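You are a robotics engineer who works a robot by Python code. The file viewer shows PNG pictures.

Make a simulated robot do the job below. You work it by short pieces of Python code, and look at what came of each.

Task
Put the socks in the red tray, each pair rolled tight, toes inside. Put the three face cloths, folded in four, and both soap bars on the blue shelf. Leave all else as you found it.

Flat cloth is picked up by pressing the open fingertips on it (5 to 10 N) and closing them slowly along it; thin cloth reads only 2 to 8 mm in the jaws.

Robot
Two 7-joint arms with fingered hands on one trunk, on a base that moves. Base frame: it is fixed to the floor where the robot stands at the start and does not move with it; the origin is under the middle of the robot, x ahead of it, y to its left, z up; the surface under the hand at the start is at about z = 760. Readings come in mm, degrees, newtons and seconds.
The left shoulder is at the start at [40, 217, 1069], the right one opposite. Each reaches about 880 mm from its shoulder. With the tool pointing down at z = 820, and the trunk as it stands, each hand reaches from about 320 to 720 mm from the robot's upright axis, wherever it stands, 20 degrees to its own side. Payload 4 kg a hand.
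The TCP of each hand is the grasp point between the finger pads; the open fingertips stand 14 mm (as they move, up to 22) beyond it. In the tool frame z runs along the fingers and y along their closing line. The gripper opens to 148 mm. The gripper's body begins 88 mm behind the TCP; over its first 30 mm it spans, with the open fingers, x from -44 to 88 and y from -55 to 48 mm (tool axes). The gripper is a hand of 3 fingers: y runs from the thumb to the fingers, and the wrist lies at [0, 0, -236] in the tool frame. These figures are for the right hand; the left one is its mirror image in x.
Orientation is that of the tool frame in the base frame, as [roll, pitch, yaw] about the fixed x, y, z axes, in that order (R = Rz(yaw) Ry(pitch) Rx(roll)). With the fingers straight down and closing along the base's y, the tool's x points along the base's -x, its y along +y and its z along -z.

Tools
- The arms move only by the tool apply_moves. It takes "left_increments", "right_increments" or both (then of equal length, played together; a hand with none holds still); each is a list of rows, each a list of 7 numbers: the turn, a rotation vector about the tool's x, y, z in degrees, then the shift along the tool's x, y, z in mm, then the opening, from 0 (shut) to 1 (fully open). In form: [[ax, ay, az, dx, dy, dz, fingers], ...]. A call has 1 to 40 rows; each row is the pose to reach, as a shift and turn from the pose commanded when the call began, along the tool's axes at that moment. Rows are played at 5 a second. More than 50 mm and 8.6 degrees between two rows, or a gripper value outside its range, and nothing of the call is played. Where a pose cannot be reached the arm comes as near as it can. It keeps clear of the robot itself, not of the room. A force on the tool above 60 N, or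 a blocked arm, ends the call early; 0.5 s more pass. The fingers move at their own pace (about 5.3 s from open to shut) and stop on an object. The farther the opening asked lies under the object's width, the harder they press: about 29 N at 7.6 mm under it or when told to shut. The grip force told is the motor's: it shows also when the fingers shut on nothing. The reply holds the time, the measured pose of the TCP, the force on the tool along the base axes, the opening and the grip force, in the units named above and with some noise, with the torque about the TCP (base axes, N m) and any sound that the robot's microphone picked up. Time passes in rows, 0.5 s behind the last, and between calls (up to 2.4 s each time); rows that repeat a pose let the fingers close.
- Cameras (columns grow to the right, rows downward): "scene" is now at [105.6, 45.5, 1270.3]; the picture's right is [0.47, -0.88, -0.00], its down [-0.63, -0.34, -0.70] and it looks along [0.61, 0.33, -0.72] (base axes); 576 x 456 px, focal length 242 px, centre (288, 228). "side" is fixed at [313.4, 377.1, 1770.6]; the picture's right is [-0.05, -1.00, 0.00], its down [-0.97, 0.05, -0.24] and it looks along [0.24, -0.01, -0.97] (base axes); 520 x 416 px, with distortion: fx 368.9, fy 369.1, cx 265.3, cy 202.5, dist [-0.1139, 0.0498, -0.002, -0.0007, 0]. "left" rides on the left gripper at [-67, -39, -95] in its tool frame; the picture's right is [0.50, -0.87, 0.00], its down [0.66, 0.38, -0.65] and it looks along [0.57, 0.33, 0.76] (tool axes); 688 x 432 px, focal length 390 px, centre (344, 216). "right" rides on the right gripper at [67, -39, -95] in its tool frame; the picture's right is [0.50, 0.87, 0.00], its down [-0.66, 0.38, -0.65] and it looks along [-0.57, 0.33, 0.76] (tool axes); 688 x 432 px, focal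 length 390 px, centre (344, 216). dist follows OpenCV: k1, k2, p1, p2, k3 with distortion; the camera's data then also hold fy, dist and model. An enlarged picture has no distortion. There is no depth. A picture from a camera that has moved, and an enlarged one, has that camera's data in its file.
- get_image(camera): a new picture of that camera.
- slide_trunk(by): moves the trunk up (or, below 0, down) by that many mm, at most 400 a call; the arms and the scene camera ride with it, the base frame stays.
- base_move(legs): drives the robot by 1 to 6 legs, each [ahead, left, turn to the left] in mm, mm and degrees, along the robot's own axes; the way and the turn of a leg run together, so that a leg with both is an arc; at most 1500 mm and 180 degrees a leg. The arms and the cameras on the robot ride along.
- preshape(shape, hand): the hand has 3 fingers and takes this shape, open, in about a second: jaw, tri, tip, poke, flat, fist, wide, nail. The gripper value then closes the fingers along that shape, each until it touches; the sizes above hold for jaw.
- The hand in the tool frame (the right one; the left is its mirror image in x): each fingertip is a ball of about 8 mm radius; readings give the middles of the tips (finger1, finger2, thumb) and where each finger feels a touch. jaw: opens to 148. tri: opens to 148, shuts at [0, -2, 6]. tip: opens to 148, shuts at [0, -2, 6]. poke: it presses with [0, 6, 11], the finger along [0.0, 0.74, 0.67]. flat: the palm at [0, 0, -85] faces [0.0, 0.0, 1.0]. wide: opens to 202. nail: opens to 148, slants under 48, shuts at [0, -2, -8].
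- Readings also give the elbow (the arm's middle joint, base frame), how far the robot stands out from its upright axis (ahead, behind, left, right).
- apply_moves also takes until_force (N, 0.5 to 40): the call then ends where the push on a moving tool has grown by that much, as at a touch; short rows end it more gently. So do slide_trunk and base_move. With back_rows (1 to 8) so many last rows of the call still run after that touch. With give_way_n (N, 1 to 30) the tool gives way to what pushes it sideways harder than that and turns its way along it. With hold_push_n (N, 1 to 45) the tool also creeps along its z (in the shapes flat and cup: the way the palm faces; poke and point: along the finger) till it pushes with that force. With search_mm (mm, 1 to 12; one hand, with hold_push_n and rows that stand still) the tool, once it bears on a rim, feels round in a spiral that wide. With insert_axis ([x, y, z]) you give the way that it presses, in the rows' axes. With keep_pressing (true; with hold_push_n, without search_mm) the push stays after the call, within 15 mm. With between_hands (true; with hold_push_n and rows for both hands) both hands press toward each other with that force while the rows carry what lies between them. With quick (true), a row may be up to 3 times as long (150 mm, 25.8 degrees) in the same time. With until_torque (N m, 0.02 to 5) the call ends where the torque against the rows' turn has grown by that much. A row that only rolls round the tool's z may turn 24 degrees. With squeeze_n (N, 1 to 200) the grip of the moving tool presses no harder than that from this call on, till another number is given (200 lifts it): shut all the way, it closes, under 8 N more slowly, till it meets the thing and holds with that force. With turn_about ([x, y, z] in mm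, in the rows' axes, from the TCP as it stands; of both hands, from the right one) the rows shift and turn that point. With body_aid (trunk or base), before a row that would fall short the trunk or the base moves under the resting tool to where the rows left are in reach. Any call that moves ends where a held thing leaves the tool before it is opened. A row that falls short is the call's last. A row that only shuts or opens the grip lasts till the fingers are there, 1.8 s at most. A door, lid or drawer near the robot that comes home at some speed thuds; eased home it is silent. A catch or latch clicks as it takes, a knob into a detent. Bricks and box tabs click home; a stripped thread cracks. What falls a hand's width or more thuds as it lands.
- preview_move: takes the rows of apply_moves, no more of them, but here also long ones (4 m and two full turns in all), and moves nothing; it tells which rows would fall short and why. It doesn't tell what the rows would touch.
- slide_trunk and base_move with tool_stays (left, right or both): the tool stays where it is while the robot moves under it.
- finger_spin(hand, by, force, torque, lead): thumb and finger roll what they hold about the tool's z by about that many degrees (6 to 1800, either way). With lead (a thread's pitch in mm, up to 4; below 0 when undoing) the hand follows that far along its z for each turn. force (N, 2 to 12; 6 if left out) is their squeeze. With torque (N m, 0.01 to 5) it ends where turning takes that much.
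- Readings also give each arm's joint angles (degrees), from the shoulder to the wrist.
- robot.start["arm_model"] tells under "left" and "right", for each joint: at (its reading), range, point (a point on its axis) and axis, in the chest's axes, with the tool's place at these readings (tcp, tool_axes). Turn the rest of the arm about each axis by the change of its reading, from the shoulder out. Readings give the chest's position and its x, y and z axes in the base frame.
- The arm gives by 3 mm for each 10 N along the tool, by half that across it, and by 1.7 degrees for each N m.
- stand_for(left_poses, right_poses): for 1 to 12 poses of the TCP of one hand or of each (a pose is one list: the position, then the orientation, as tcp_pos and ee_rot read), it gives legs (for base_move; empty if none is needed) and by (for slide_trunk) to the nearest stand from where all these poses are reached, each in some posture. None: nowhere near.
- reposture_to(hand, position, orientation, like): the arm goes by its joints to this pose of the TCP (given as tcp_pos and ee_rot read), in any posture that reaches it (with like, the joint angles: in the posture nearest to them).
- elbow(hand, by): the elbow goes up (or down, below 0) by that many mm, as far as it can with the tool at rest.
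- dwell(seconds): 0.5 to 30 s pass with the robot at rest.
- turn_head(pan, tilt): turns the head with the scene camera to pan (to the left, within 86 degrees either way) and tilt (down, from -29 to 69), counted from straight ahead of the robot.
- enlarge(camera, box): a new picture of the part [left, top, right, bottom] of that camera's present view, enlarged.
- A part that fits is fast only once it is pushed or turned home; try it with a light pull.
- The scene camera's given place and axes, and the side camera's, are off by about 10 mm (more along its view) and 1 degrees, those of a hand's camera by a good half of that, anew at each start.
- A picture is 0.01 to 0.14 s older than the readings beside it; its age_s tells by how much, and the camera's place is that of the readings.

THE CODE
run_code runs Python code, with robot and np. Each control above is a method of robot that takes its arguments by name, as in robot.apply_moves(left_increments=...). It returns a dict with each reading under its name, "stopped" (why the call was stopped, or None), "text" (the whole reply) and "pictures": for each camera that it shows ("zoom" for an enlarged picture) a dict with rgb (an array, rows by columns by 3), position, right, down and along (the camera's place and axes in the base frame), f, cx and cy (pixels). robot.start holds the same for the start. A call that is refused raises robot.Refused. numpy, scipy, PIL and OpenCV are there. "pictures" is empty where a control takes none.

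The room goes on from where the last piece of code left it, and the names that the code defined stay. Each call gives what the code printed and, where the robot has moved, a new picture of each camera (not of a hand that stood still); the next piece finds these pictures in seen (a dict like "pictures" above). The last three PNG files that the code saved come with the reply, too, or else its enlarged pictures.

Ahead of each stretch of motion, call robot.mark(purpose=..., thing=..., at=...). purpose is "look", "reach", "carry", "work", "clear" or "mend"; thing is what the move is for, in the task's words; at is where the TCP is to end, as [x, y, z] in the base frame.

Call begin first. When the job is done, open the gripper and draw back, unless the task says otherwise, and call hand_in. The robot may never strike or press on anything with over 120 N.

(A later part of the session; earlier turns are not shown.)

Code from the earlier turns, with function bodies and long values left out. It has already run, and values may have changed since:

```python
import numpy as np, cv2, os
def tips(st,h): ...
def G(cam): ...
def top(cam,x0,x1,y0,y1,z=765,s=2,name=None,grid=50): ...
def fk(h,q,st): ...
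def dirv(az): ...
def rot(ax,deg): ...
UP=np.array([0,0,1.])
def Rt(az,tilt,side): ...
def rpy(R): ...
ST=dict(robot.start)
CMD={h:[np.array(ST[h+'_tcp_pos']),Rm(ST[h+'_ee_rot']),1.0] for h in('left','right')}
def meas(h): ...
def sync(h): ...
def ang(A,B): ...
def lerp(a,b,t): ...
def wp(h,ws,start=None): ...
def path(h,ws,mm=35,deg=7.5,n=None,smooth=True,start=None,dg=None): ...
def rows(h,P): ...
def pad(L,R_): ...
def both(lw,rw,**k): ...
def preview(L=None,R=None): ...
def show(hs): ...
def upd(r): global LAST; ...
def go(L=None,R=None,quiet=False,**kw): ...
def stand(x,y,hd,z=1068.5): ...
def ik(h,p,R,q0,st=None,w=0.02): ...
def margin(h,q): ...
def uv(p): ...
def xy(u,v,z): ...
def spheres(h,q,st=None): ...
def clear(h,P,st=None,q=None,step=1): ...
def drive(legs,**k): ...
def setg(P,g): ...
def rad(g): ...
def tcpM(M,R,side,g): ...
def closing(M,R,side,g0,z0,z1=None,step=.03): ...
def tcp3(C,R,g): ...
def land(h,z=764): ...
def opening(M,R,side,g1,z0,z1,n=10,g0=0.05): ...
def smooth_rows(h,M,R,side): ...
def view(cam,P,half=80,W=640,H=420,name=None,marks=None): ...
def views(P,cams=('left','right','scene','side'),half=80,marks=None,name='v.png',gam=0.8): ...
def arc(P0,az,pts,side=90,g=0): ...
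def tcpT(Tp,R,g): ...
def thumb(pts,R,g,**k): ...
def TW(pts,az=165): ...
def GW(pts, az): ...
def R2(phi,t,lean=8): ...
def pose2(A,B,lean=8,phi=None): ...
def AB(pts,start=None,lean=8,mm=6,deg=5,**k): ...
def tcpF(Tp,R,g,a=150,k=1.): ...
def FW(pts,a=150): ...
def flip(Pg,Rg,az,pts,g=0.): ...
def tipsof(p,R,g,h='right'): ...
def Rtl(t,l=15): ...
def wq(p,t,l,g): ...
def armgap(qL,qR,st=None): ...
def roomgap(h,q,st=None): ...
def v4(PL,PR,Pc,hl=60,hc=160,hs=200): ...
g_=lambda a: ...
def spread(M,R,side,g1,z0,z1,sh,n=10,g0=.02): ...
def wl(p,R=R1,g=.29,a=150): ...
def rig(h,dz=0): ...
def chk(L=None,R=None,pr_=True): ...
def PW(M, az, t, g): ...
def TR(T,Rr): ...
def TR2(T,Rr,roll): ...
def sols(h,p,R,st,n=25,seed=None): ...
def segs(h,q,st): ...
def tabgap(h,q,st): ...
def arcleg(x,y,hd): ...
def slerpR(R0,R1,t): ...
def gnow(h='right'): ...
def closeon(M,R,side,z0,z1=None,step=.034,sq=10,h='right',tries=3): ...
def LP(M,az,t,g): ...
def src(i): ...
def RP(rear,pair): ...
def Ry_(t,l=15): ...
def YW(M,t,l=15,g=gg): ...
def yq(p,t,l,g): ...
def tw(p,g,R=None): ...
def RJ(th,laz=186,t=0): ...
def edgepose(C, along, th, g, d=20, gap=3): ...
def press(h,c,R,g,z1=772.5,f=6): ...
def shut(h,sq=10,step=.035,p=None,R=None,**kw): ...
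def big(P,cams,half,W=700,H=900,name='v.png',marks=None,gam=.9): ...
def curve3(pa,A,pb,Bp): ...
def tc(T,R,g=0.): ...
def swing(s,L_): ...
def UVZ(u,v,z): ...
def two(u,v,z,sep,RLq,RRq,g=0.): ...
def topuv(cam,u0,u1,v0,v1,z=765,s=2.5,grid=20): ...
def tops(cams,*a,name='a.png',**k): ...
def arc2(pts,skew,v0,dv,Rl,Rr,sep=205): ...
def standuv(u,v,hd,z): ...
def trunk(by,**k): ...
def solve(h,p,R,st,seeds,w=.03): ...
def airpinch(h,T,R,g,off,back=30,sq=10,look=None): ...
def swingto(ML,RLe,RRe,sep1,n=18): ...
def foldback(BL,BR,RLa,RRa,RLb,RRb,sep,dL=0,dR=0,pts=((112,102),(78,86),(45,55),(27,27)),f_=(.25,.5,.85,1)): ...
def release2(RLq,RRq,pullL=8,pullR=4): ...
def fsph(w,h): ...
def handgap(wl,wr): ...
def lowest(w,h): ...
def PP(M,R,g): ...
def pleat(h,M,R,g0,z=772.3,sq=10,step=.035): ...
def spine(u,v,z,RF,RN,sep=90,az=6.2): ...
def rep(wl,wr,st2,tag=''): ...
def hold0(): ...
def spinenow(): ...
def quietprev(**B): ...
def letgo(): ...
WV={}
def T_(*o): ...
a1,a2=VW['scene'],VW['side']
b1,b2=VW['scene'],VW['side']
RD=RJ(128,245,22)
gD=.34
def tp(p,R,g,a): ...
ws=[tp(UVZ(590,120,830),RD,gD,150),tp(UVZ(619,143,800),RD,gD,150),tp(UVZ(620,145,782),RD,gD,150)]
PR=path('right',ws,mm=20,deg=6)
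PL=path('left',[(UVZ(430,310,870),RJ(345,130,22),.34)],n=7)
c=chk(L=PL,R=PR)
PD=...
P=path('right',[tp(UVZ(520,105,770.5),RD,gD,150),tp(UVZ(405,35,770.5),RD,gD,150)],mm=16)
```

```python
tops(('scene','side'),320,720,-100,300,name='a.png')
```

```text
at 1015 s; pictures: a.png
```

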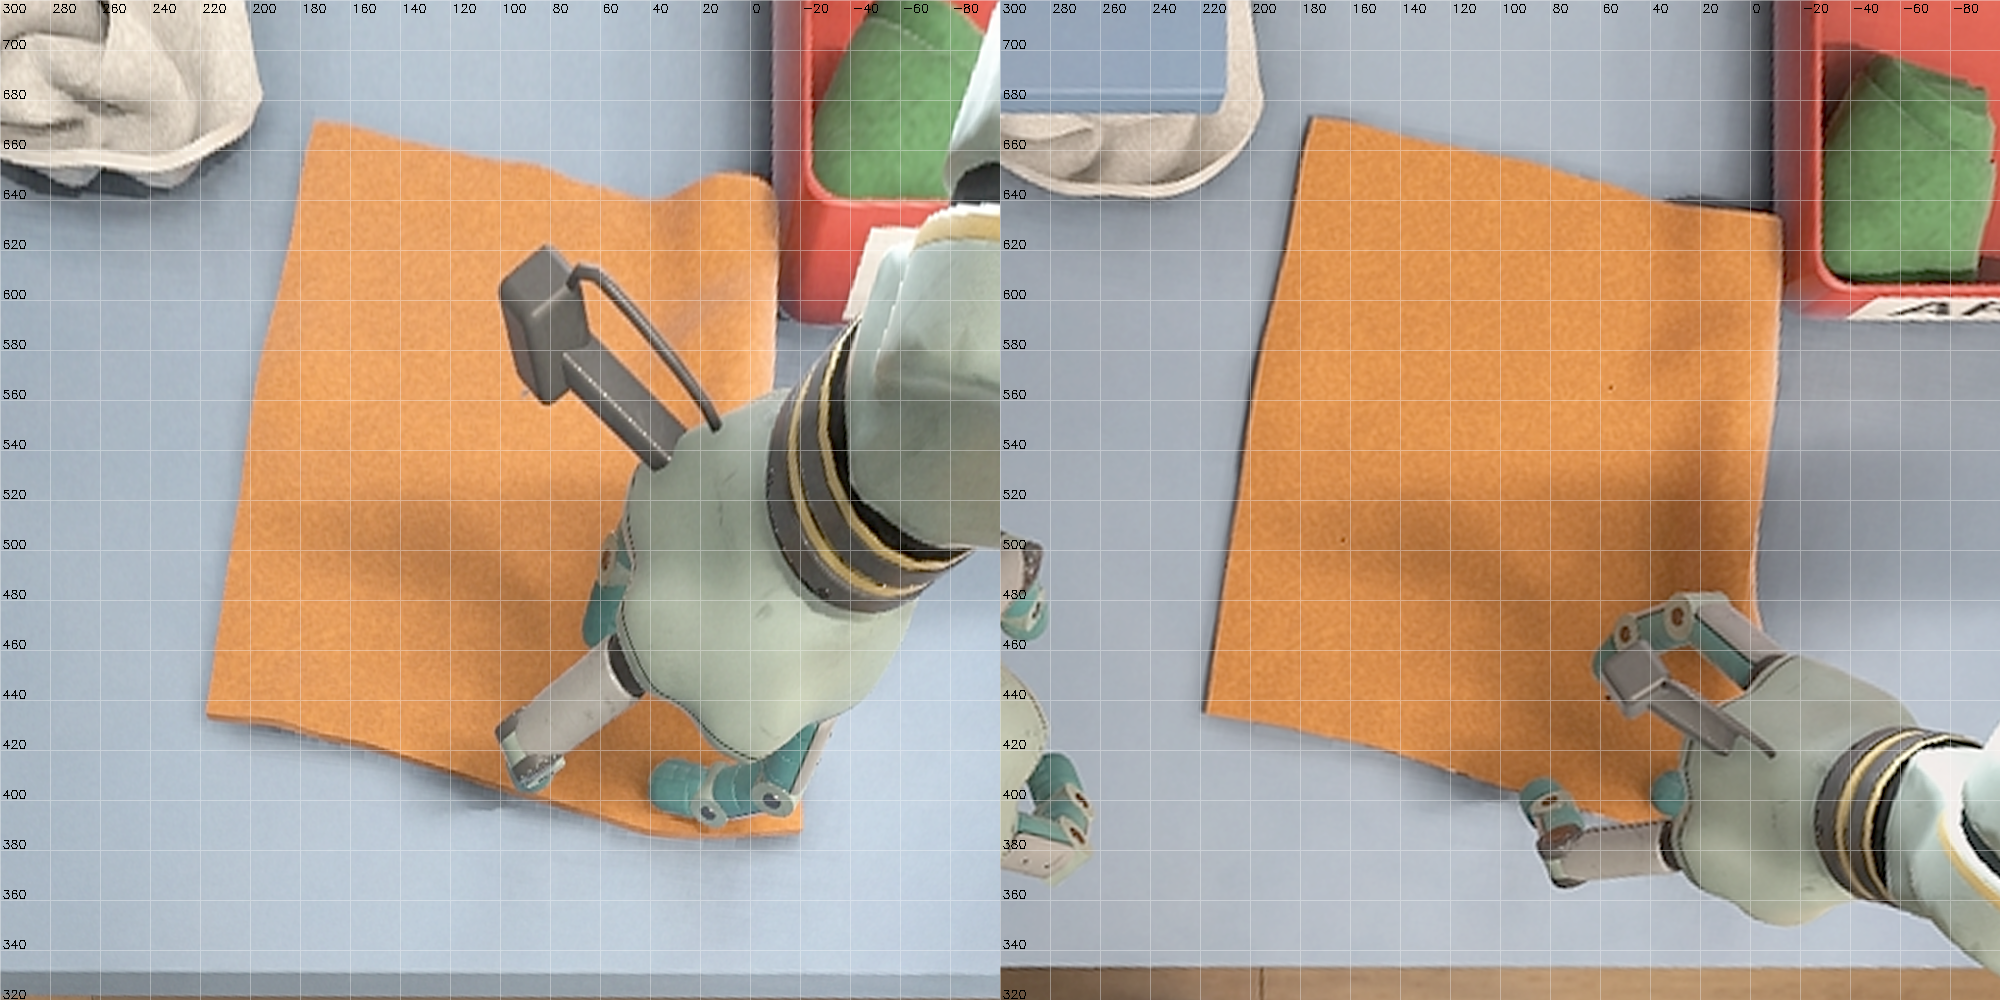

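```python
NL=UVZ(435,218,765);NR=UVZ(388,-20,765)
R0=RJ(355);gS=.36
cL=edgepose(NL,265,355,gS);cR=edgepose(NR,85,355,gS);print(uv(cL),uv(cR))
lw=[(CMD['left'][0]+UP*0+(cL+UP*840-CMD['left'][0])*.4,slerpR(CMD['left'][1],R0,.4),gS),(cL+UP*815,R0,gS)]
Rr=CMD['right'][1];p0=CMD['right'][0]
rw=[(p0+UP*22,Rr,gD),((p0+cR)*[.5,.5,0]+UP*825,RJ(62,245,11),gS),(cR+UP*815,R0,gS)]
PR=path('right',rw,mm=20,deg=8);PL=path('left',lw,mm=20,deg=8,n=len(PR))
print(len(PR),len(PL));chk(PL,PR)
F=dirv(355)
def seq(c):
    return [(c+UP*775.2,R0,0),(c-F*25+UP*790,R0,0),(c-F*80+UP*795,R0,0),(c-F*40+UP*850,R0,0),(c+F*30+UP*875,R0,0),(c+F*90+UP*840,R0,0),(c+F*130+UP*795,R0,0)]
QL=path('left',seq(cL),start=PL[-1]);QR=path('right',seq(cR),start=PR[-1],n=len(QL))
chk(PL+QL,PR+QR)
print(quietprev(L=[PL[-1]]+seq(cL),R=[PR[len(PR)//2]]+[PR[-1]]+seq(cR)[1:]))
```

```text
[437.31494956 197.15333579   0.        ] [398.08432361  -1.60845799   0.        ]
18 18
arms (67, 'wrist', 'wrist', 17) room (64, 'wrist2', 'shelf', 'left', 17) qL [  91.   24.  -95.  106. -123.  103.   38.] qR [ 103.   32. -111.  118. -112.   86.   69.]
arms (67, 'wrist', 'wrist', 17) room (-27, 'wrist2', 'shelf', 'left', 28) qL [  89.   11.  -97.   67. -119.  100.   14.] qR [  99.   27. -113.   87. -105.   86.   43.]
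ok
at 1015 s; pictures: scene, side
```

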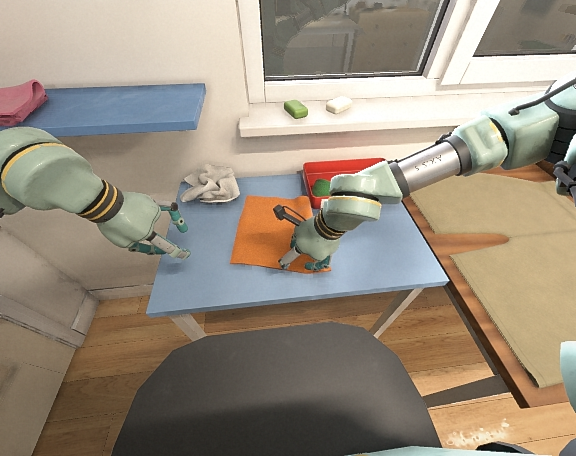

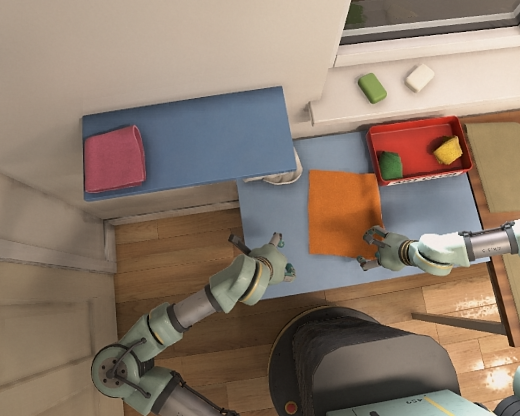

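```python
qL=np.array([89,11,-97,67,-119,100,14.])
for du,dv in((560,175),(545,160),(530,145)):
  for la,t in((186,0),(186,12),(186,20),(150,20),(130,25),(220,15)):
    q,e=ik('left',UVZ(du,dv,790),RJ(355,la,t),qL);q2,e2=ik('left',UVZ(du-40,dv,840),RJ(355,la,t),qL);q3,e3=ik('left',UVZ(du+20,dv,850),RJ(355,la,t),qL)
    print(du,dv,la,t,roomgap('left',q),roomgap('left',q2)[0],roomgap('left',q3)[0],q.round(),e)
```

```text
560 175 186 0 (-29, 'wrist2', 'shelf') 19 9 [  89.   12.  -97.   69. -119.  100.   15.] 0.0009491857270304365
560 175 186 12 (5, 'wrist2', 'shelf') 40 18 [  88.   17.  -96.   84. -131.   94.   30.] 0.008642648693860224
560 175 186 20 (34, 'wrist2', 'shelf') 47 15 [  87.   19.  -96.   93. -141.   94.   38.] 0.012335593551954833
560 175 150 20 (8, 'wrist2', 'shelf') 54 13 [  82.   25.  -88.   92. -133.   85.   34.] 0.011966401745184197
560 175 130 25 (-1, 'wrist2', 'shelf') 41 -4 [  77.   28.  -83.   92. -126.   79.   30.] 0.011825764790815953
560 175 220 15 (33, 'wrist2', 'shelf') 37 15 [  91.   11. -101.   81. -133.   99.   30.] 0.007572190282269109
545 160 186 0 (-10, 'wrist2', 'shelf') 34 18 [  89.   12.  -96.   72. -120.  100.   19.] 0.0025622698801419396
545 160 186 12 (25, 'wrist2', 'shelf') 51 22 [  88.   16.  -96.   87. -132.   96.   33.] 0.009531689215882658
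545 160 186 20 (54, 'wrist2', 'shelf') 60 19 [  87.   17.  -96.   95. -143.   95.   41.] 0.012989525863878708
545 160 150 20 (22, 'wrist2', 'shelf') 63 23 [  81.   24.  -88.   95. -135.   87.   37.] 0.012792472876679334
545 160 130 25 (12, 'wrist2', 'shelf') 54 7 [  77.   28.  -83.   95. -129.   80.   33.] 0.012767958875592362
545 160 220 15 (54, 'wrist2', 'shelf') 52 23 [  91.   10. -101.   83. -133.  101.   33.] 0.00839863286390978
530 145 186 0 (11, 'wrist2', 'shelf') 52 30 [  88.   11.  -96.   76. -121.  100.   23.] 0.003938115189211986
530 145 186 12 (46, 'wrist2', 'shelf') 66 29 [  88.   14.  -96.   89. -133.   97.   36.] 0.010324535119722585
530 145 186 20 (75, 'wrist2', 'shelf') 76 31 [  86.   16.  -96.   97. -144.   97.   44.] 0.013580902059368793
530 145 150 20 (38, 'wrist2', 'shelf') 74 34 [  81.   22.  -88.   98. -137.   89.   40.] 0.013539303924312376
530 145 130 25 (25, 'wrist2', 'shelf') 68 18 [  77.   27.  -82.   98. -131.   81.   37.] 0.013628409571723937
530 145 220 15 (75, 'wrist2', 'shelf') 70 35 [  91.    9. -101.   86. -134.  102.   36.] 0.009126305837643721
at 1015 s; pictures: none, as the robot has not moved
```

```python
print(quietprev(L=PL,R=PR))
robot.mark(purpose='reach',thing='orange face cloth',at=[float(x) for x in PR[-1][0]])
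r=go(L=PL,R=PR)
tops(('scene','side'),320,720,-100,300,name='a.png')
```

```text
ok
["left joints allow a turn about the tool's z of: [220.0, -160.0]", "right joints allow a turn about the tool's z of: [140.0, -240.0]"]
t 1020.3
left pos [413.9, 243.6, 814.4] rot [179.9, 0.3, -94.8] F [0.1, 0.7, -0.4] w 51.3 gF 0.1 q [90.9, 24.4, -94.5, 106.7, -123.4, 104.0, 39.0] err [ 0.4  0.4 -0.6] 0.4
   tips [[399.3, 274.7, 808.8], [394.6, 215.3, 806.9], [449.3, 240.5, 808.0]] {}
right pos [396.2, 40.7, 814.2] rot [179.8, 0.3, -95.1] F [0.2, 0.4, 0.4] w 52.8 gF 0.0 q [103.6, 32.8, -111.5, 119.4, -111.6, 85.4, 70.2] err [ 0.3 -0.7 -0.8] 0.4
   tips [[376.4, 13.3, 807.7], [381.8, 71.8, 808.1], [430.6, 37.3, 808.1]] {}
at 1020 s; pictures: scene, right, left, side, a.png
```

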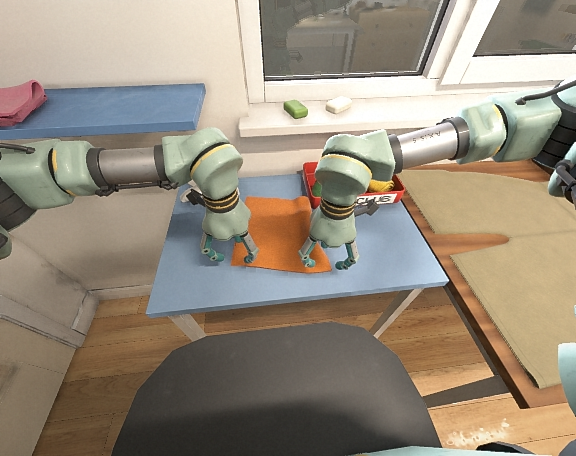

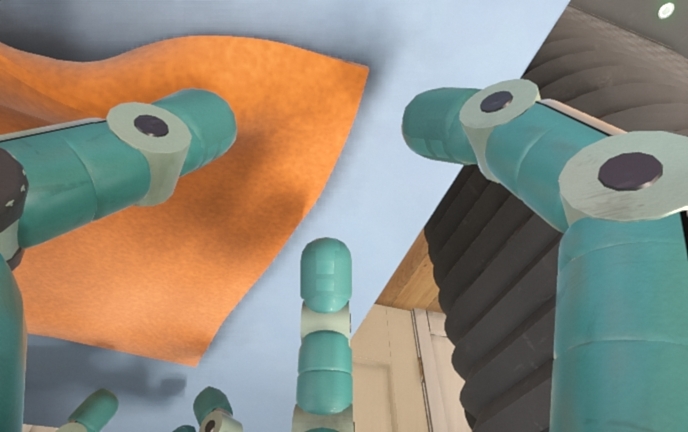

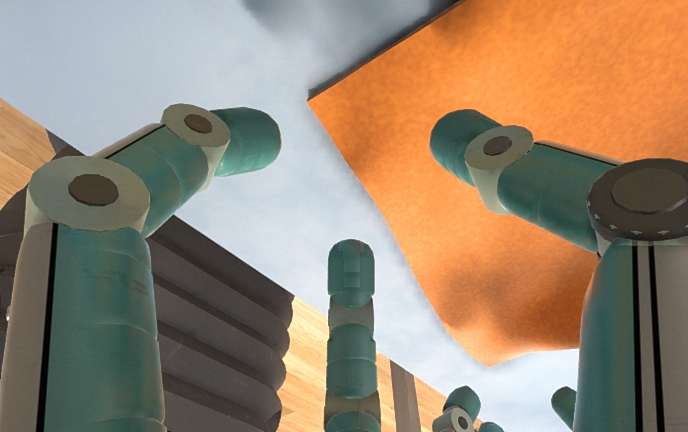

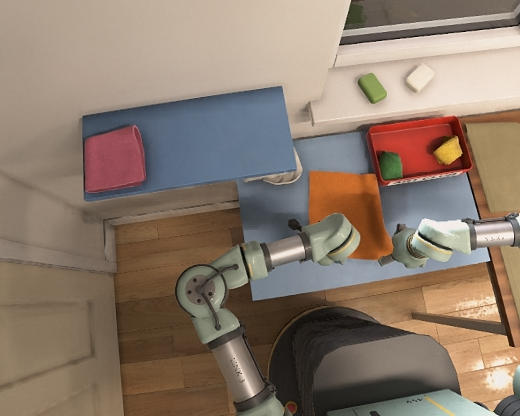

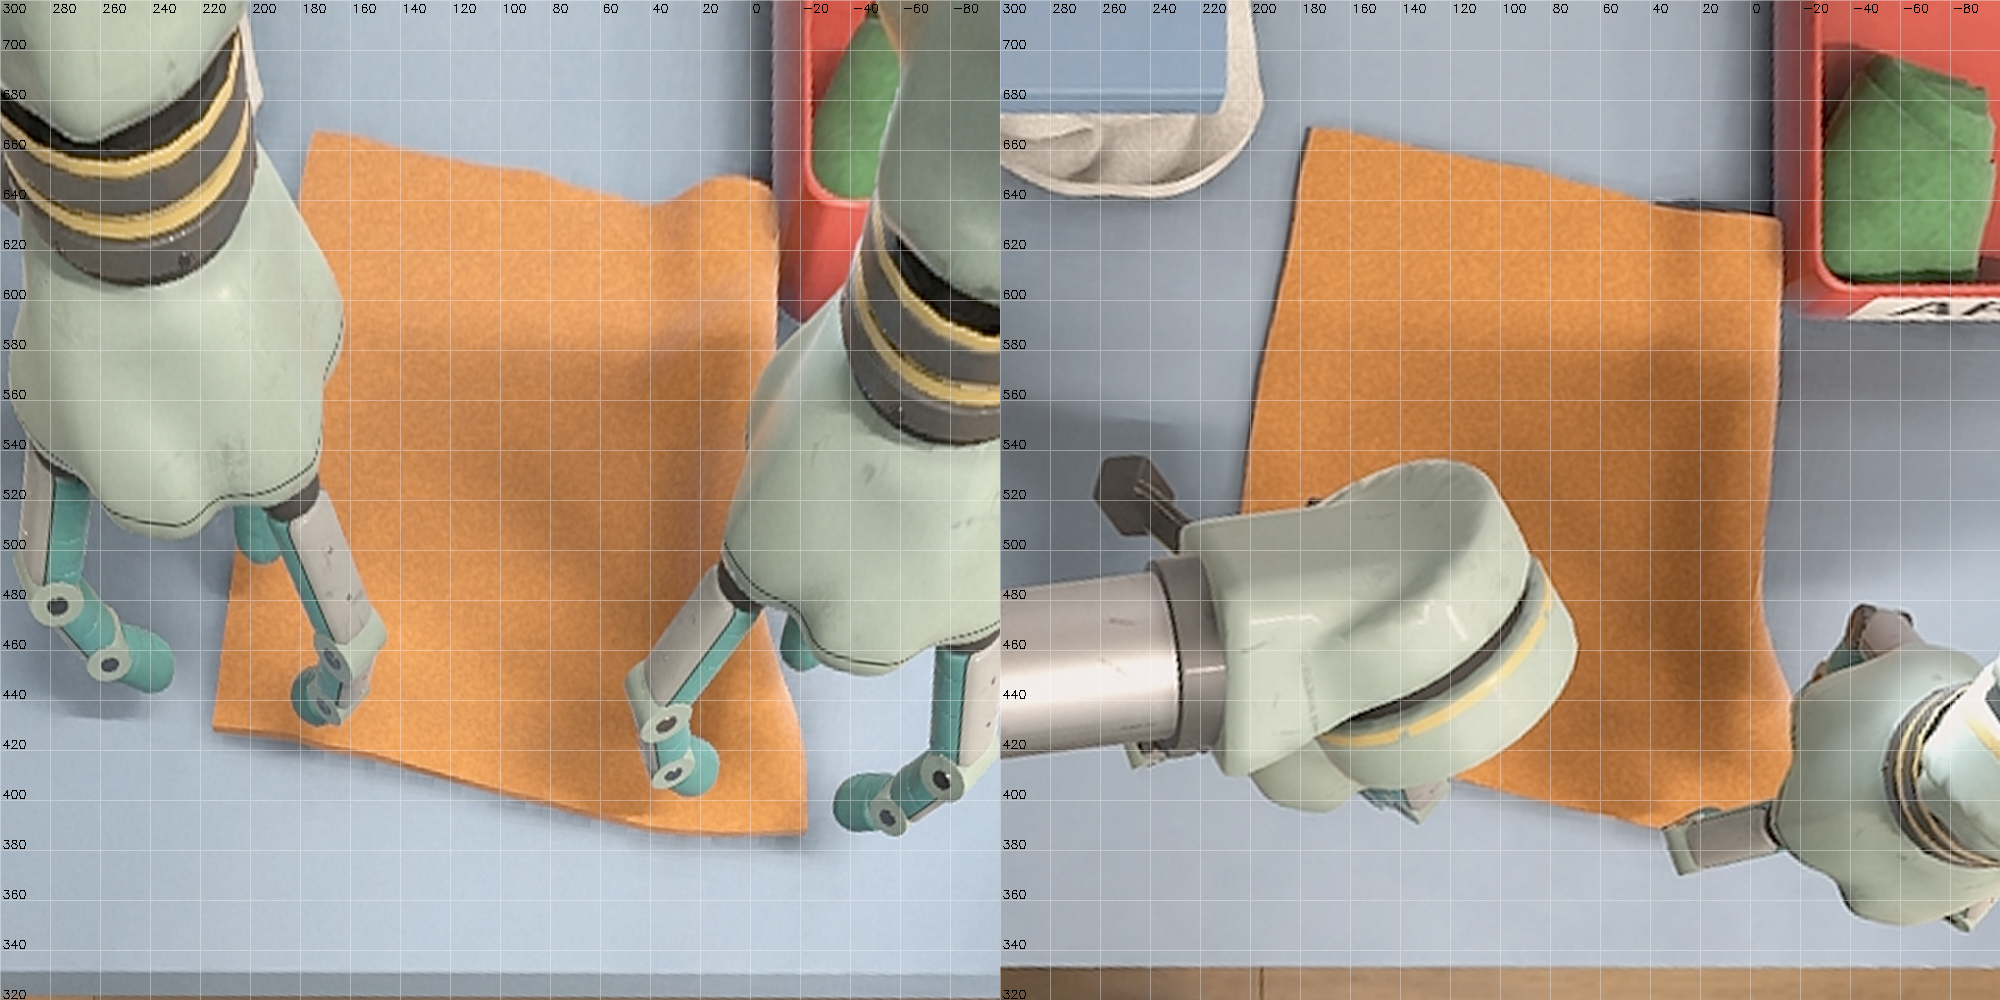

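```python
pl,pr_,ps,pd=[G(c) for c in('left','right','scene','side')]
print('NR',T_((pr_,368,68),(pl,488,366)), 'NL',T_((pr_,197,366),(pl,308,99)))
print('NR',T_((pr_,368,68),(ps,331.5,271)), 'NL',T_((ps,231.5,263.5),(pl,308,99)))
views(UVZ(560,5,770),cams=('right','scene','side'),half=110)
```

```text
NR (array([388.2,  19.3, 761.4]), array([388. , -22.7, 761.4]), [2.2, 2.2]) NL (array([405.5, 262.7, 764.2]), array([431.5, 217.4, 764.2]), [0.9, 0.9])
NR (array([390.1,  19.6, 759.3]), array([389.9, -22.6, 759.3]), [0.1, 0.1]) NL (array([407.9, 260.7, 764.9]), array([433.7, 215.1, 764.9]), [2.5, 2.5])
at 1020 s; pictures: v.png
```

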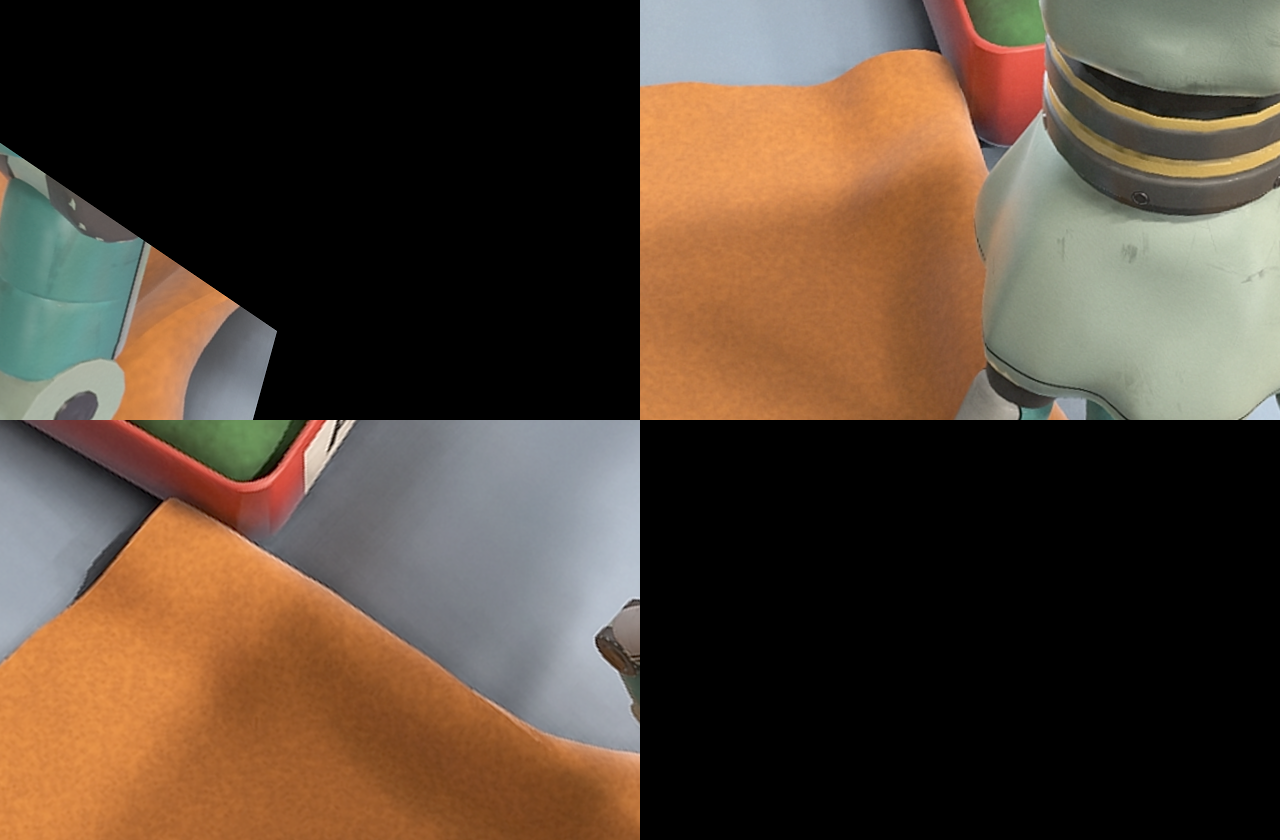

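```python
RLp=RJ(357);RRp=RJ(1);cL=UVZ(433.6,195,0);cR=UVZ(391.5,0,0)
B=both([(cL+UP*790,RLp,gS),(cL+UP*775,RLp,gS)],[(cR+UP*790,RRp,gS),(cR+UP*775,RRp,gS)],mm=6,smooth=False)
robot.mark(purpose='reach',thing='orange face cloth',at=[float(x) for x in cR+UP*775])
r=go(**B,until_force=8)
```

```text
["left joints allow a turn about the tool's z of: [220.0, -150.0]", "right joints allow a turn about the tool's z of: [140.0, -250.0]"]
t 1022.5
left pos [410.3, 241.4, 776.7] rot [-179.9, 0.4, -93.1] F [0.7, 0.8, 4.5] w 52.2 gF 0.1 q [86.7, 24.0, -96.1, 106.6, -126.9, 101.3, 42.7] err [0.3 0.7 1.7] 0.4
   tips [[394.8, 272.0, 771.1], [391.8, 211.8, 770.7], [443.8, 239.4, 771.1]] {}
right pos [389.3, 42.8, 776.8] rot [-179.7, 0.3, -89.0] F [0.3, -0.5, 5.4] w 53.1 gF 0.0 q [99.5, 31.9, -113.9, 120.0, -116.5, 82.2, 68.5] err [0.1 0.5 1.8] 0.4
   tips [[372.5, 13.4, 770.2], [371.7, 72.2, 770.6], [423.3, 43.7, 771.5]] {}
at 1022 s; pictures: scene, right, left, side
```

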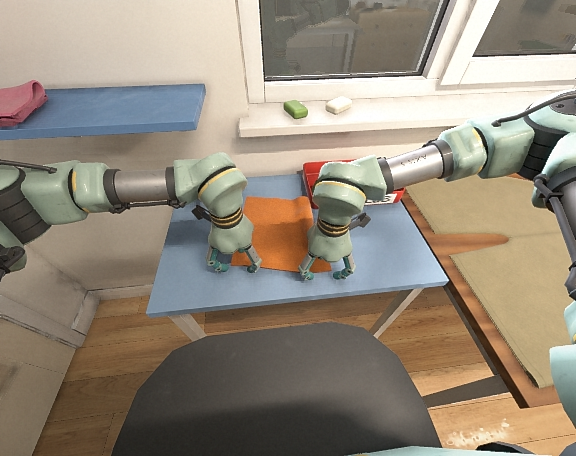

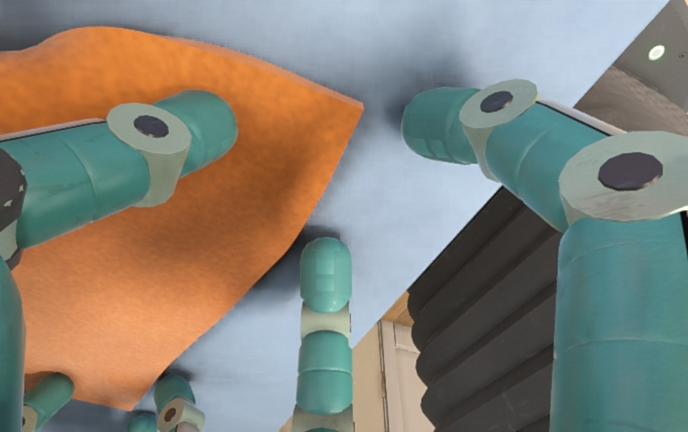

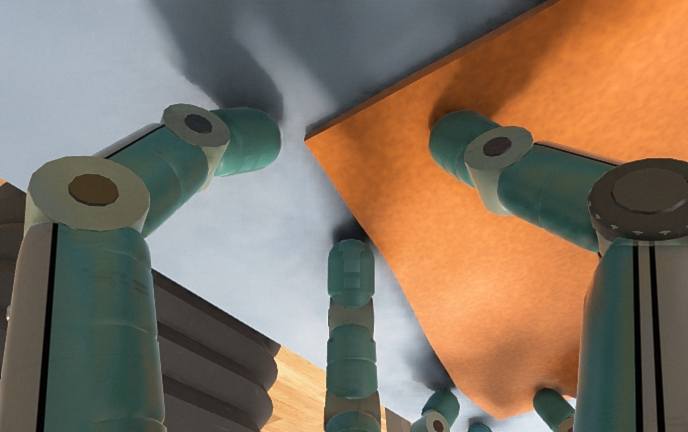

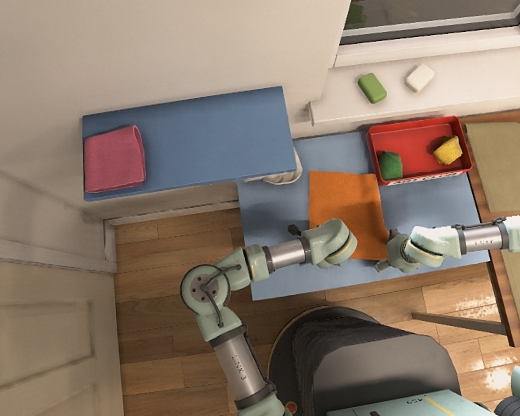

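```python
def shut2(sq=10,step=.035):
    pl,Rl=CMD['left'][0].copy(),CMD['left'][1].copy();pr,Rr=CMD['right'][0].copy(),CMD['right'][1].copy()
    for t_ in range(3):
        a,b=gnow('left'),gnow('right')
        n=max(1,int(np.ceil((max(a,b)-.07)/step)))
        L=[[pl,Rl,max(0,a-(a-.07)*(k+1)/n)] for k in range(n)]+[[pl,Rl,0.]]*3
        R_=[[pr,Rr,max(0,b-(b-.07)*(k+1)/n)] for k in range(n)]+[[pr,Rr,0.]]*3
        r=go(L=L,R=R_,quiet=True,squeeze_n=sq)
        if not r['stopped']: break
    hold0();show(['left','right']);return r
robot.mark(purpose='work',thing='orange face cloth',at=[float(x) for x in CMD['right'][0]])
r=shut2()
```

```text
left pos [410.4, 241.2, 775.4] rot [-179.8, 0.3, -92.6] F [0.7, 0.4, 2.3] w 19.4 gF 9.9 q [86.5, 24.0, -96.0, 106.7, -127.1, 101.2, 43.2] err [0.4 0.5 0.4] 0.5
   tips [[405.9, 250.4, 772.5], [403.6, 231.7, 771.7], [424.8, 240.6, 771.5]] {}
right pos [389.1, 42.5, 775.7] rot [180.0, 0.3, -89.0] F [0.1, 0.0, 4.5] w 14.8 gF 10.0 q [99.4, 31.9, -113.9, 119.9, -116.3, 82.2, 68.3] err [-0.1  0.2  0.7] 0.3
   tips [[384.2, 35.4, 772.4], [383.9, 48.6, 773.4], [401.5, 42.7, 771.3]] {}
at 1026 s; pictures: scene, right, left, side
```

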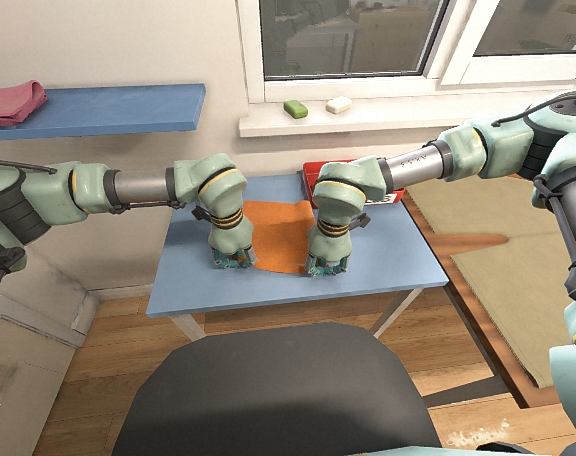

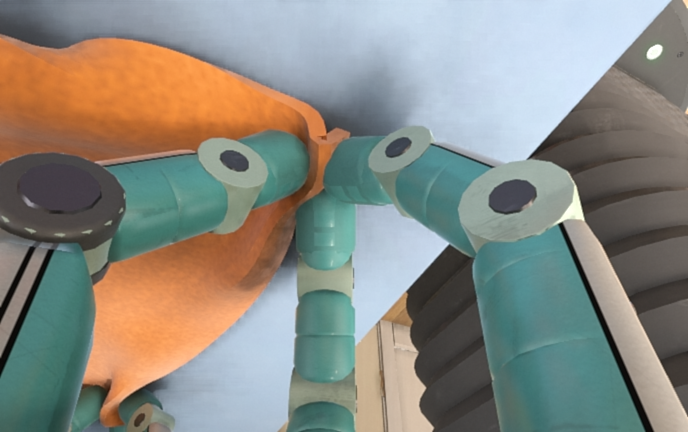

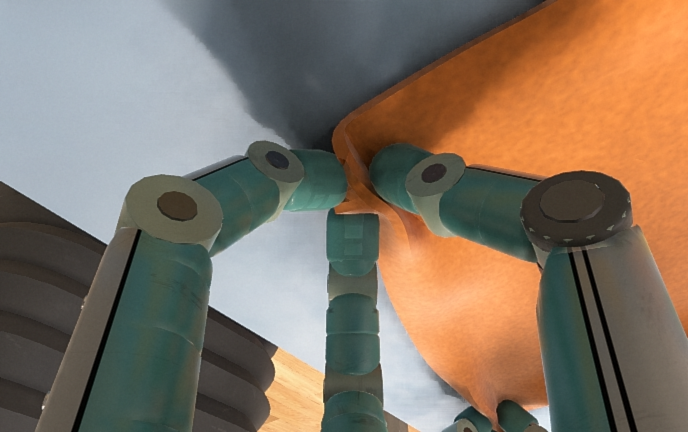

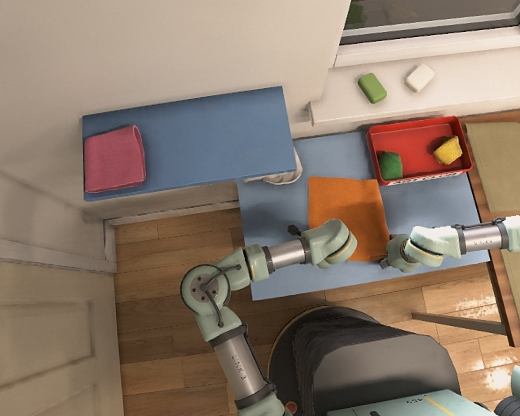

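```python
pl=CMD['left'][0].copy();pr=CMD['right'][0].copy()
lw=[(pl+UVZ(-12,2,10),RLp,0),(pl+UVZ(-50,10,16),RLp,0),(pl+UVZ(-108,14,16),RLp,0)]
rw=[(pr+UVZ(-12,1,10),RRp,0),(pr+UVZ(-50,8,16),RRp,0),(pr+UVZ(-104,11,16),RJ(357),0)]
B=both(lw,rw,mm=14);print(quietprev(**B));print(chk(**B))
```

```text
ok
arms (64, 'wrist', 'wrist', 0) room (71, 'wrist2', 'shelf', 'left', 0) qL [  86.   28.  -94.  130. -131.  106.   60.] qR [  99.   30. -111.  140. -124.   88.   93.]
(64, 71)
at 1026 s; pictures: scene, side
```

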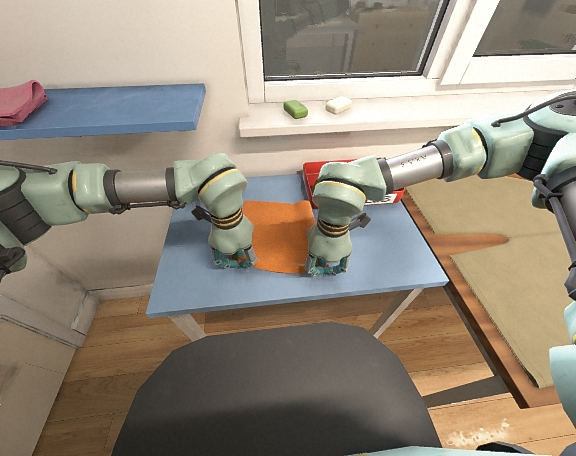

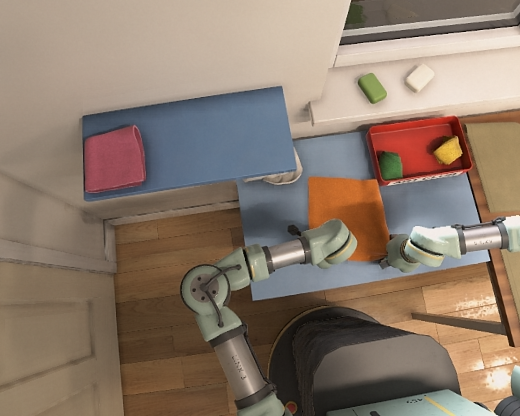

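```python
robot.mark(purpose='work',thing='orange face cloth',at=[float(x) for x in B['R'][-1][0]])
r=go(**B)
tops(('scene','side'),260,660,-120,280,name='a.png')
```

```text
["left joints allow a turn about the tool's z of: [250.0, -140.0]", "right joints allow a turn about the tool's z of: [120.0, -290.0]"]
t 1028.8
left pos [301.3, 243.7, 790.4] rot [-179.8, 0.3, -92.6] F [0.7, 0.8, -0.1] w 18.0 gF 10.7 q [86.2, 27.3, -94.4, 131.0, -130.9, 106.7, 61.5] err [ 0.2  0.8 -0.6] 0.5
   tips [[296.8, 251.3, 787.7], [295.0, 233.7, 786.4], [315.7, 243.1, 786.5]] {}
right pos [284.2, 41.3, 790.8] rot [179.6, 0.3, -92.8] F [0.4, 0.1, 0.3] w 12.8 gF 9.9 q [99.3, 30.6, -111.0, 140.8, -123.0, 87.1, 93.2] err [-0.4 -0.7 -0.2] 0.5
   tips [[278.9, 35.0, 787.4], [280.0, 48.0, 787.9], [296.6, 40.7, 786.3]] {}
at 1029 s; pictures: scene, right, left, side, a.png
```

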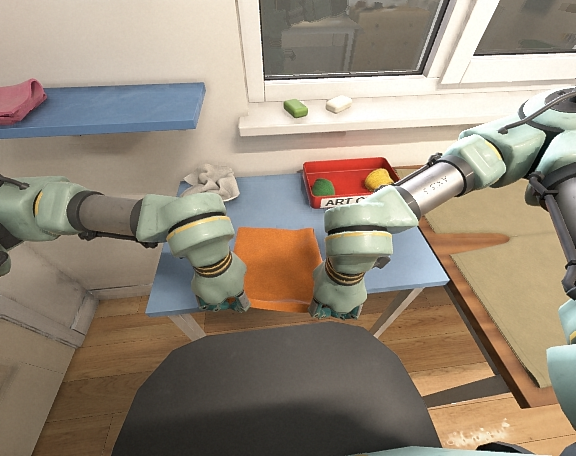

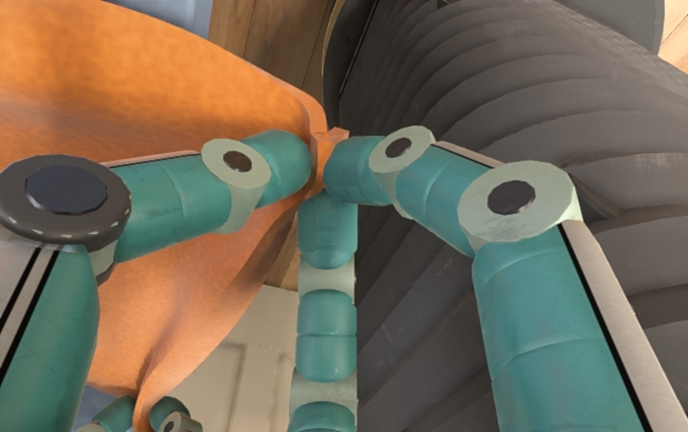

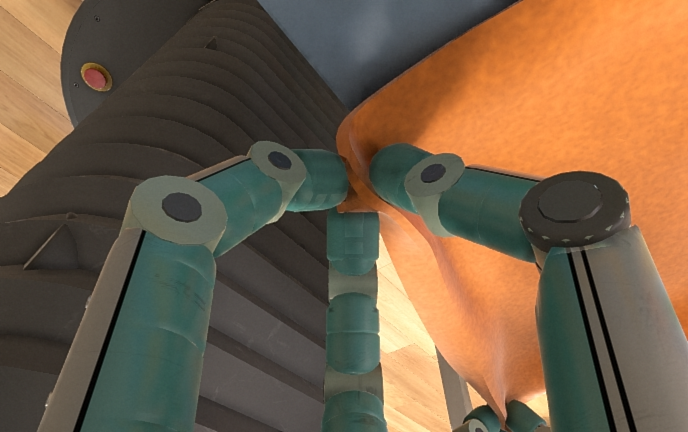

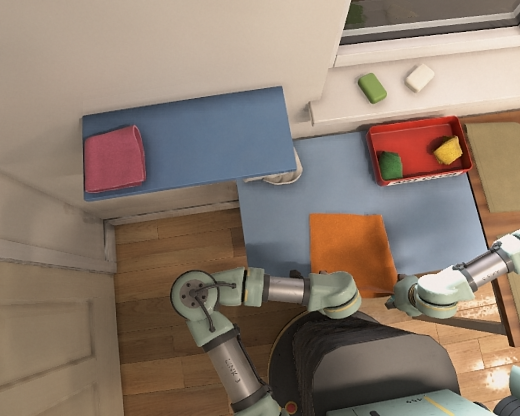

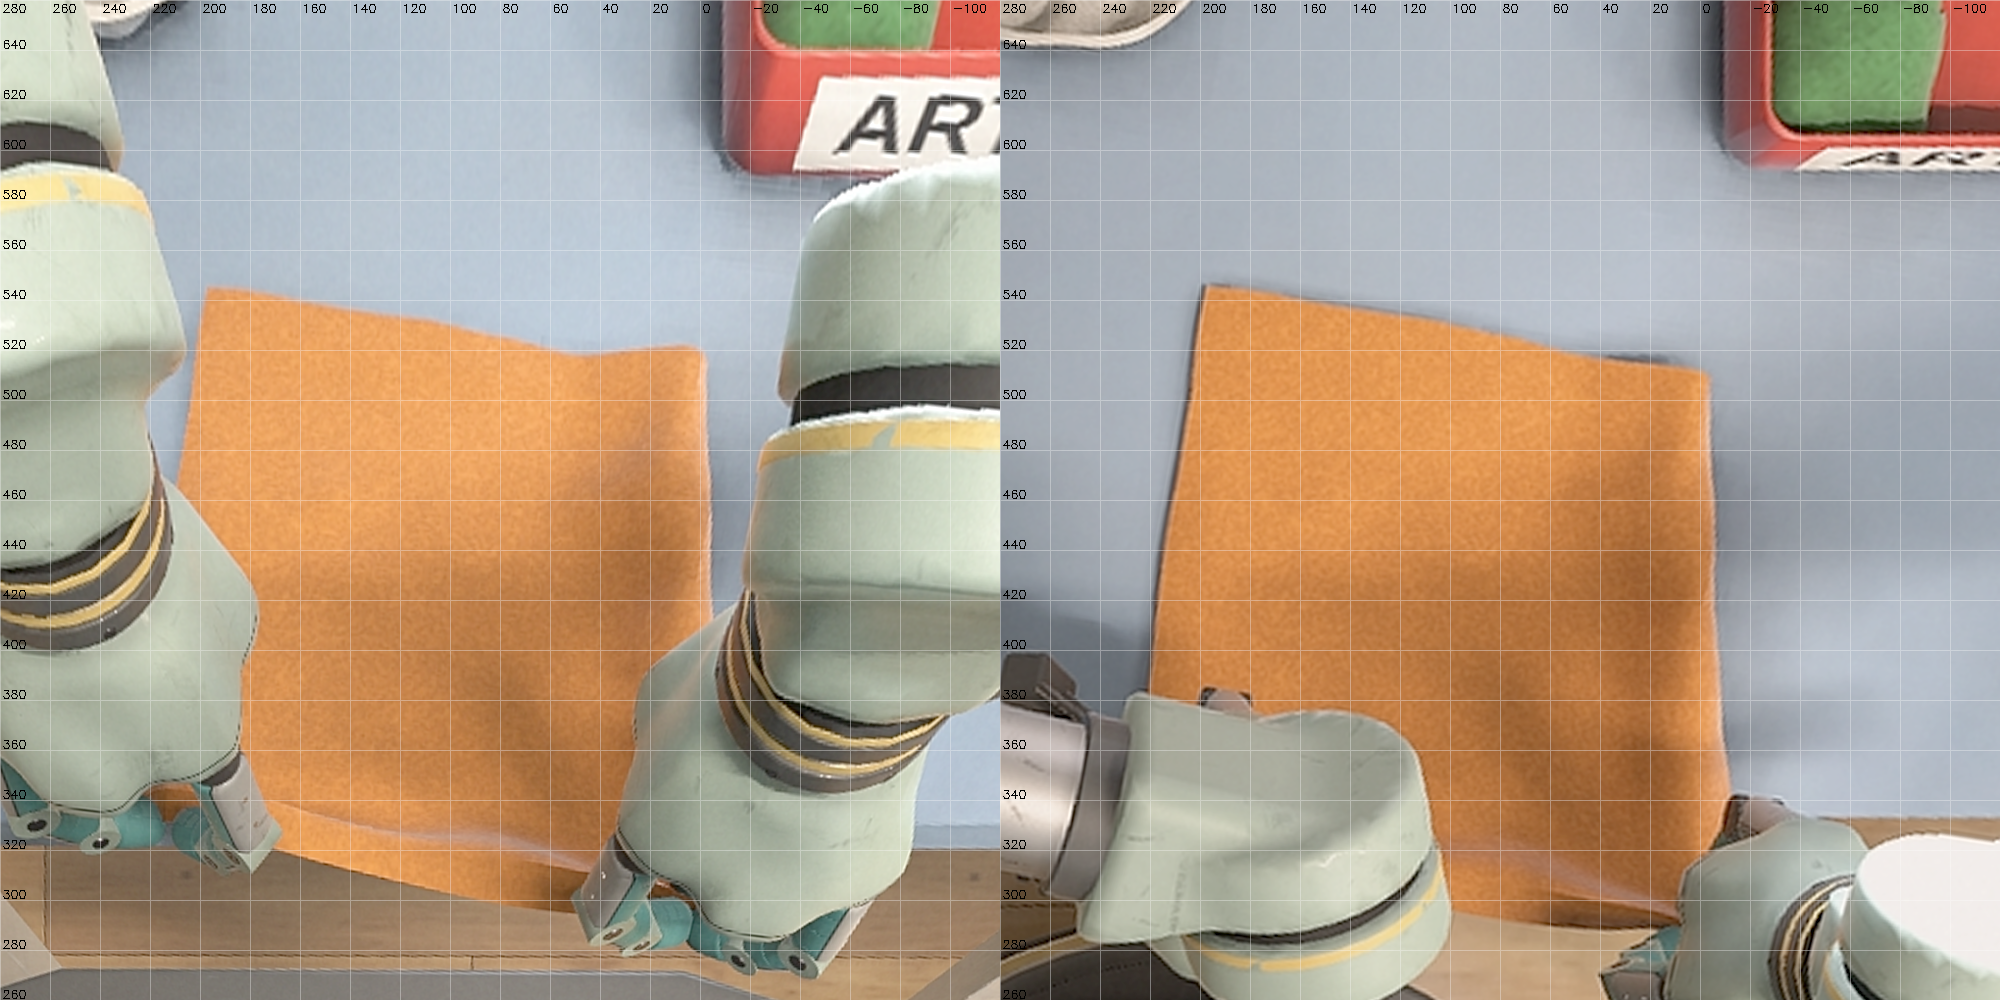

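```python
print(np.linalg.norm(tips(ST,'left').mean(0)-tips(ST,'right').mean(0)))
def lay(vC,RLq,RRq,sep,pts=((305,1005),(300,955),(400,940),(480,915),(520,880))):
    w=[two(u,vC,z,sep,RLq,RRq) for u,z in pts];return [a for a,b in w],[b for a,b in w]
for vC in(40,60):
  for (la,ta,lb,tb) in((130,25,243,25),(110,25,262,25),(100,15,272,15)):
    RLq=RJ(6,la,ta);RRq=RJ(6,lb,tb)
    lw,rw=lay(vC,RLq,RRq,200,pts=((315,900),(305,1005),(300,955),(400,940),(480,915),(520,880)))
    B=both(lw,rw,mm=25)
    print(vC,la,ta,quietprev(**B));chk(**B)
```

```text
202.2023703938577
40 130 25 right hand would fall short: row 2, 3, 4, 5, 6, 7, 8, 9, 10, 11 (row 2: joint 4 at its end (1 is at the shoulder); short by 20.0 mm and 4.0 degrees; a
arms (95, 'wrist', 'wrist', 0) room (43, 'cam', 'shelf', 'left', 19) qL [  86.   27.  -78.  102. -127.   91.   47.] qR [ 104.   49. -105.  104.  -99.   69.   34.]
40 110 25 ok
arms (101, 'wrist', 'wrist', 0) room (33, 'wrist2', 'shelf', 'left', 19) qL [  85.   26.  -76.   94. -117.   92.   39.] qR [ 102.   47. -103.   96.  -90.   75.   22.]
40 100 15 ok
arms (87, 'wrist', 'wrist', 0) room (25, 'cam', 'shelf', 'left', 19) qL [  90.   20.  -82.   86. -116.  101.   34.] qR [ 105.   41. -106.   91.  -94.   86.   21.]
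60 130 25 right hand would fall short: row 2, 3, 4, 5, 6, 7, 8, 9, 10, 11 (row 2: joint 4 at its end (1 is at the shoulder); short by 19.0 mm and 4.0 degrees; a
arms (97, 'wrist', 'wrist', 0) room (43, 'cam', 'shelf', 'left', 19) qL [  86.   30.  -79.  103. -125.   90.   47.] qR [ 104.   47. -104.  104. -101.   69.   37.]
60 110 25 ok
arms (103, 'wrist', 'wrist', 0) room (34, 'wrist2', 'shelf', 'left', 19) qL [  85.   29.  -76.   95. -116.   92.   38.] qR [ 101.   45. -102.   96.  -92.   75.   26.]
60 100 15 ok
arms (88, 'wrist', 'wrist', 0) room (25, 'cam', 'shelf', 'left', 19) qL [  90.   23.  -83.   87. -116.  101.   33.] qR [ 104.   38. -105.   91.  -95.   85.   24.]
at 1029 s; pictures: scene, side
```

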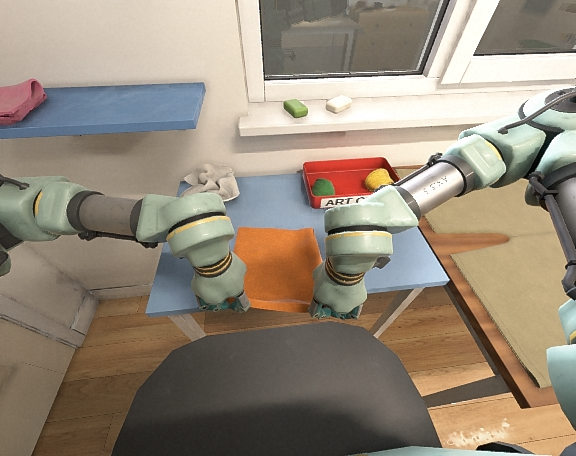

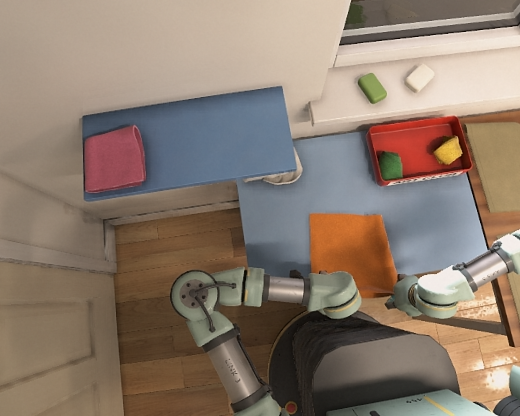

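```python
RLq=RJ(6,100,15);RRq=RJ(6,272,15);vC=40
B=swingto(UVZ(303,vC,1002),RLq,RRq,201,n=12)
print(quietprev(**B));print(chk(**B))
if quietprev(**B)=='ok':
    robot.mark(purpose='work',thing='orange face cloth',at=[float(x) for x in B['R'][-1][0]])
    r=go(**B)
```

```text
sep 202.2
ok
arms (75, 'wrist', 'wrist', 0) room (99, '', '', 'left', 0) qL [ 101.   23.  -66.  126. -107.  113.   71.] qR [124.  57. -94. 132. -87.  97.  46.]
(75, 99)
["left joints allow a turn about the tool's z of: [240.0, -130.0]", "right joints allow a turn about the tool's z of: [120.0, -210.0]"]
t 1032.1
left pos [286.5, 172.7, 1005.5] rot [-179.3, -14.6, -83.8] F [-0.2, 0.8, -0.3] w 17.7 gF 9.6 q [100.8, 22.4, -65.7, 126.6, -107.2, 112.9, 72.3] err [ 0.6 -0.8 -0.8] 0.6
   tips [[281.0, 178.6, 1001.0], [281.9, 161.2, 1004.3], [301.0, 173.3, 1001.8]] {}
right pos [307.9, -30.3, 1005.6] rot [-179.2, 15.1, -83.9] F [-0.5, -0.4, 0.3] w 12.8 gF 10.0 q [124.3, 58.1, -94.1, 132.8, -86.6, 97.4, 45.9] err [ 0.1 -1.7 -0.7] 0.3
   tips [[303.2, -37.0, 1000.4], [302.7, -23.7, 1004.3], [320.2, -27.9, 1001.5]] {}
at 1032 s; pictures: scene, right, left, side
```

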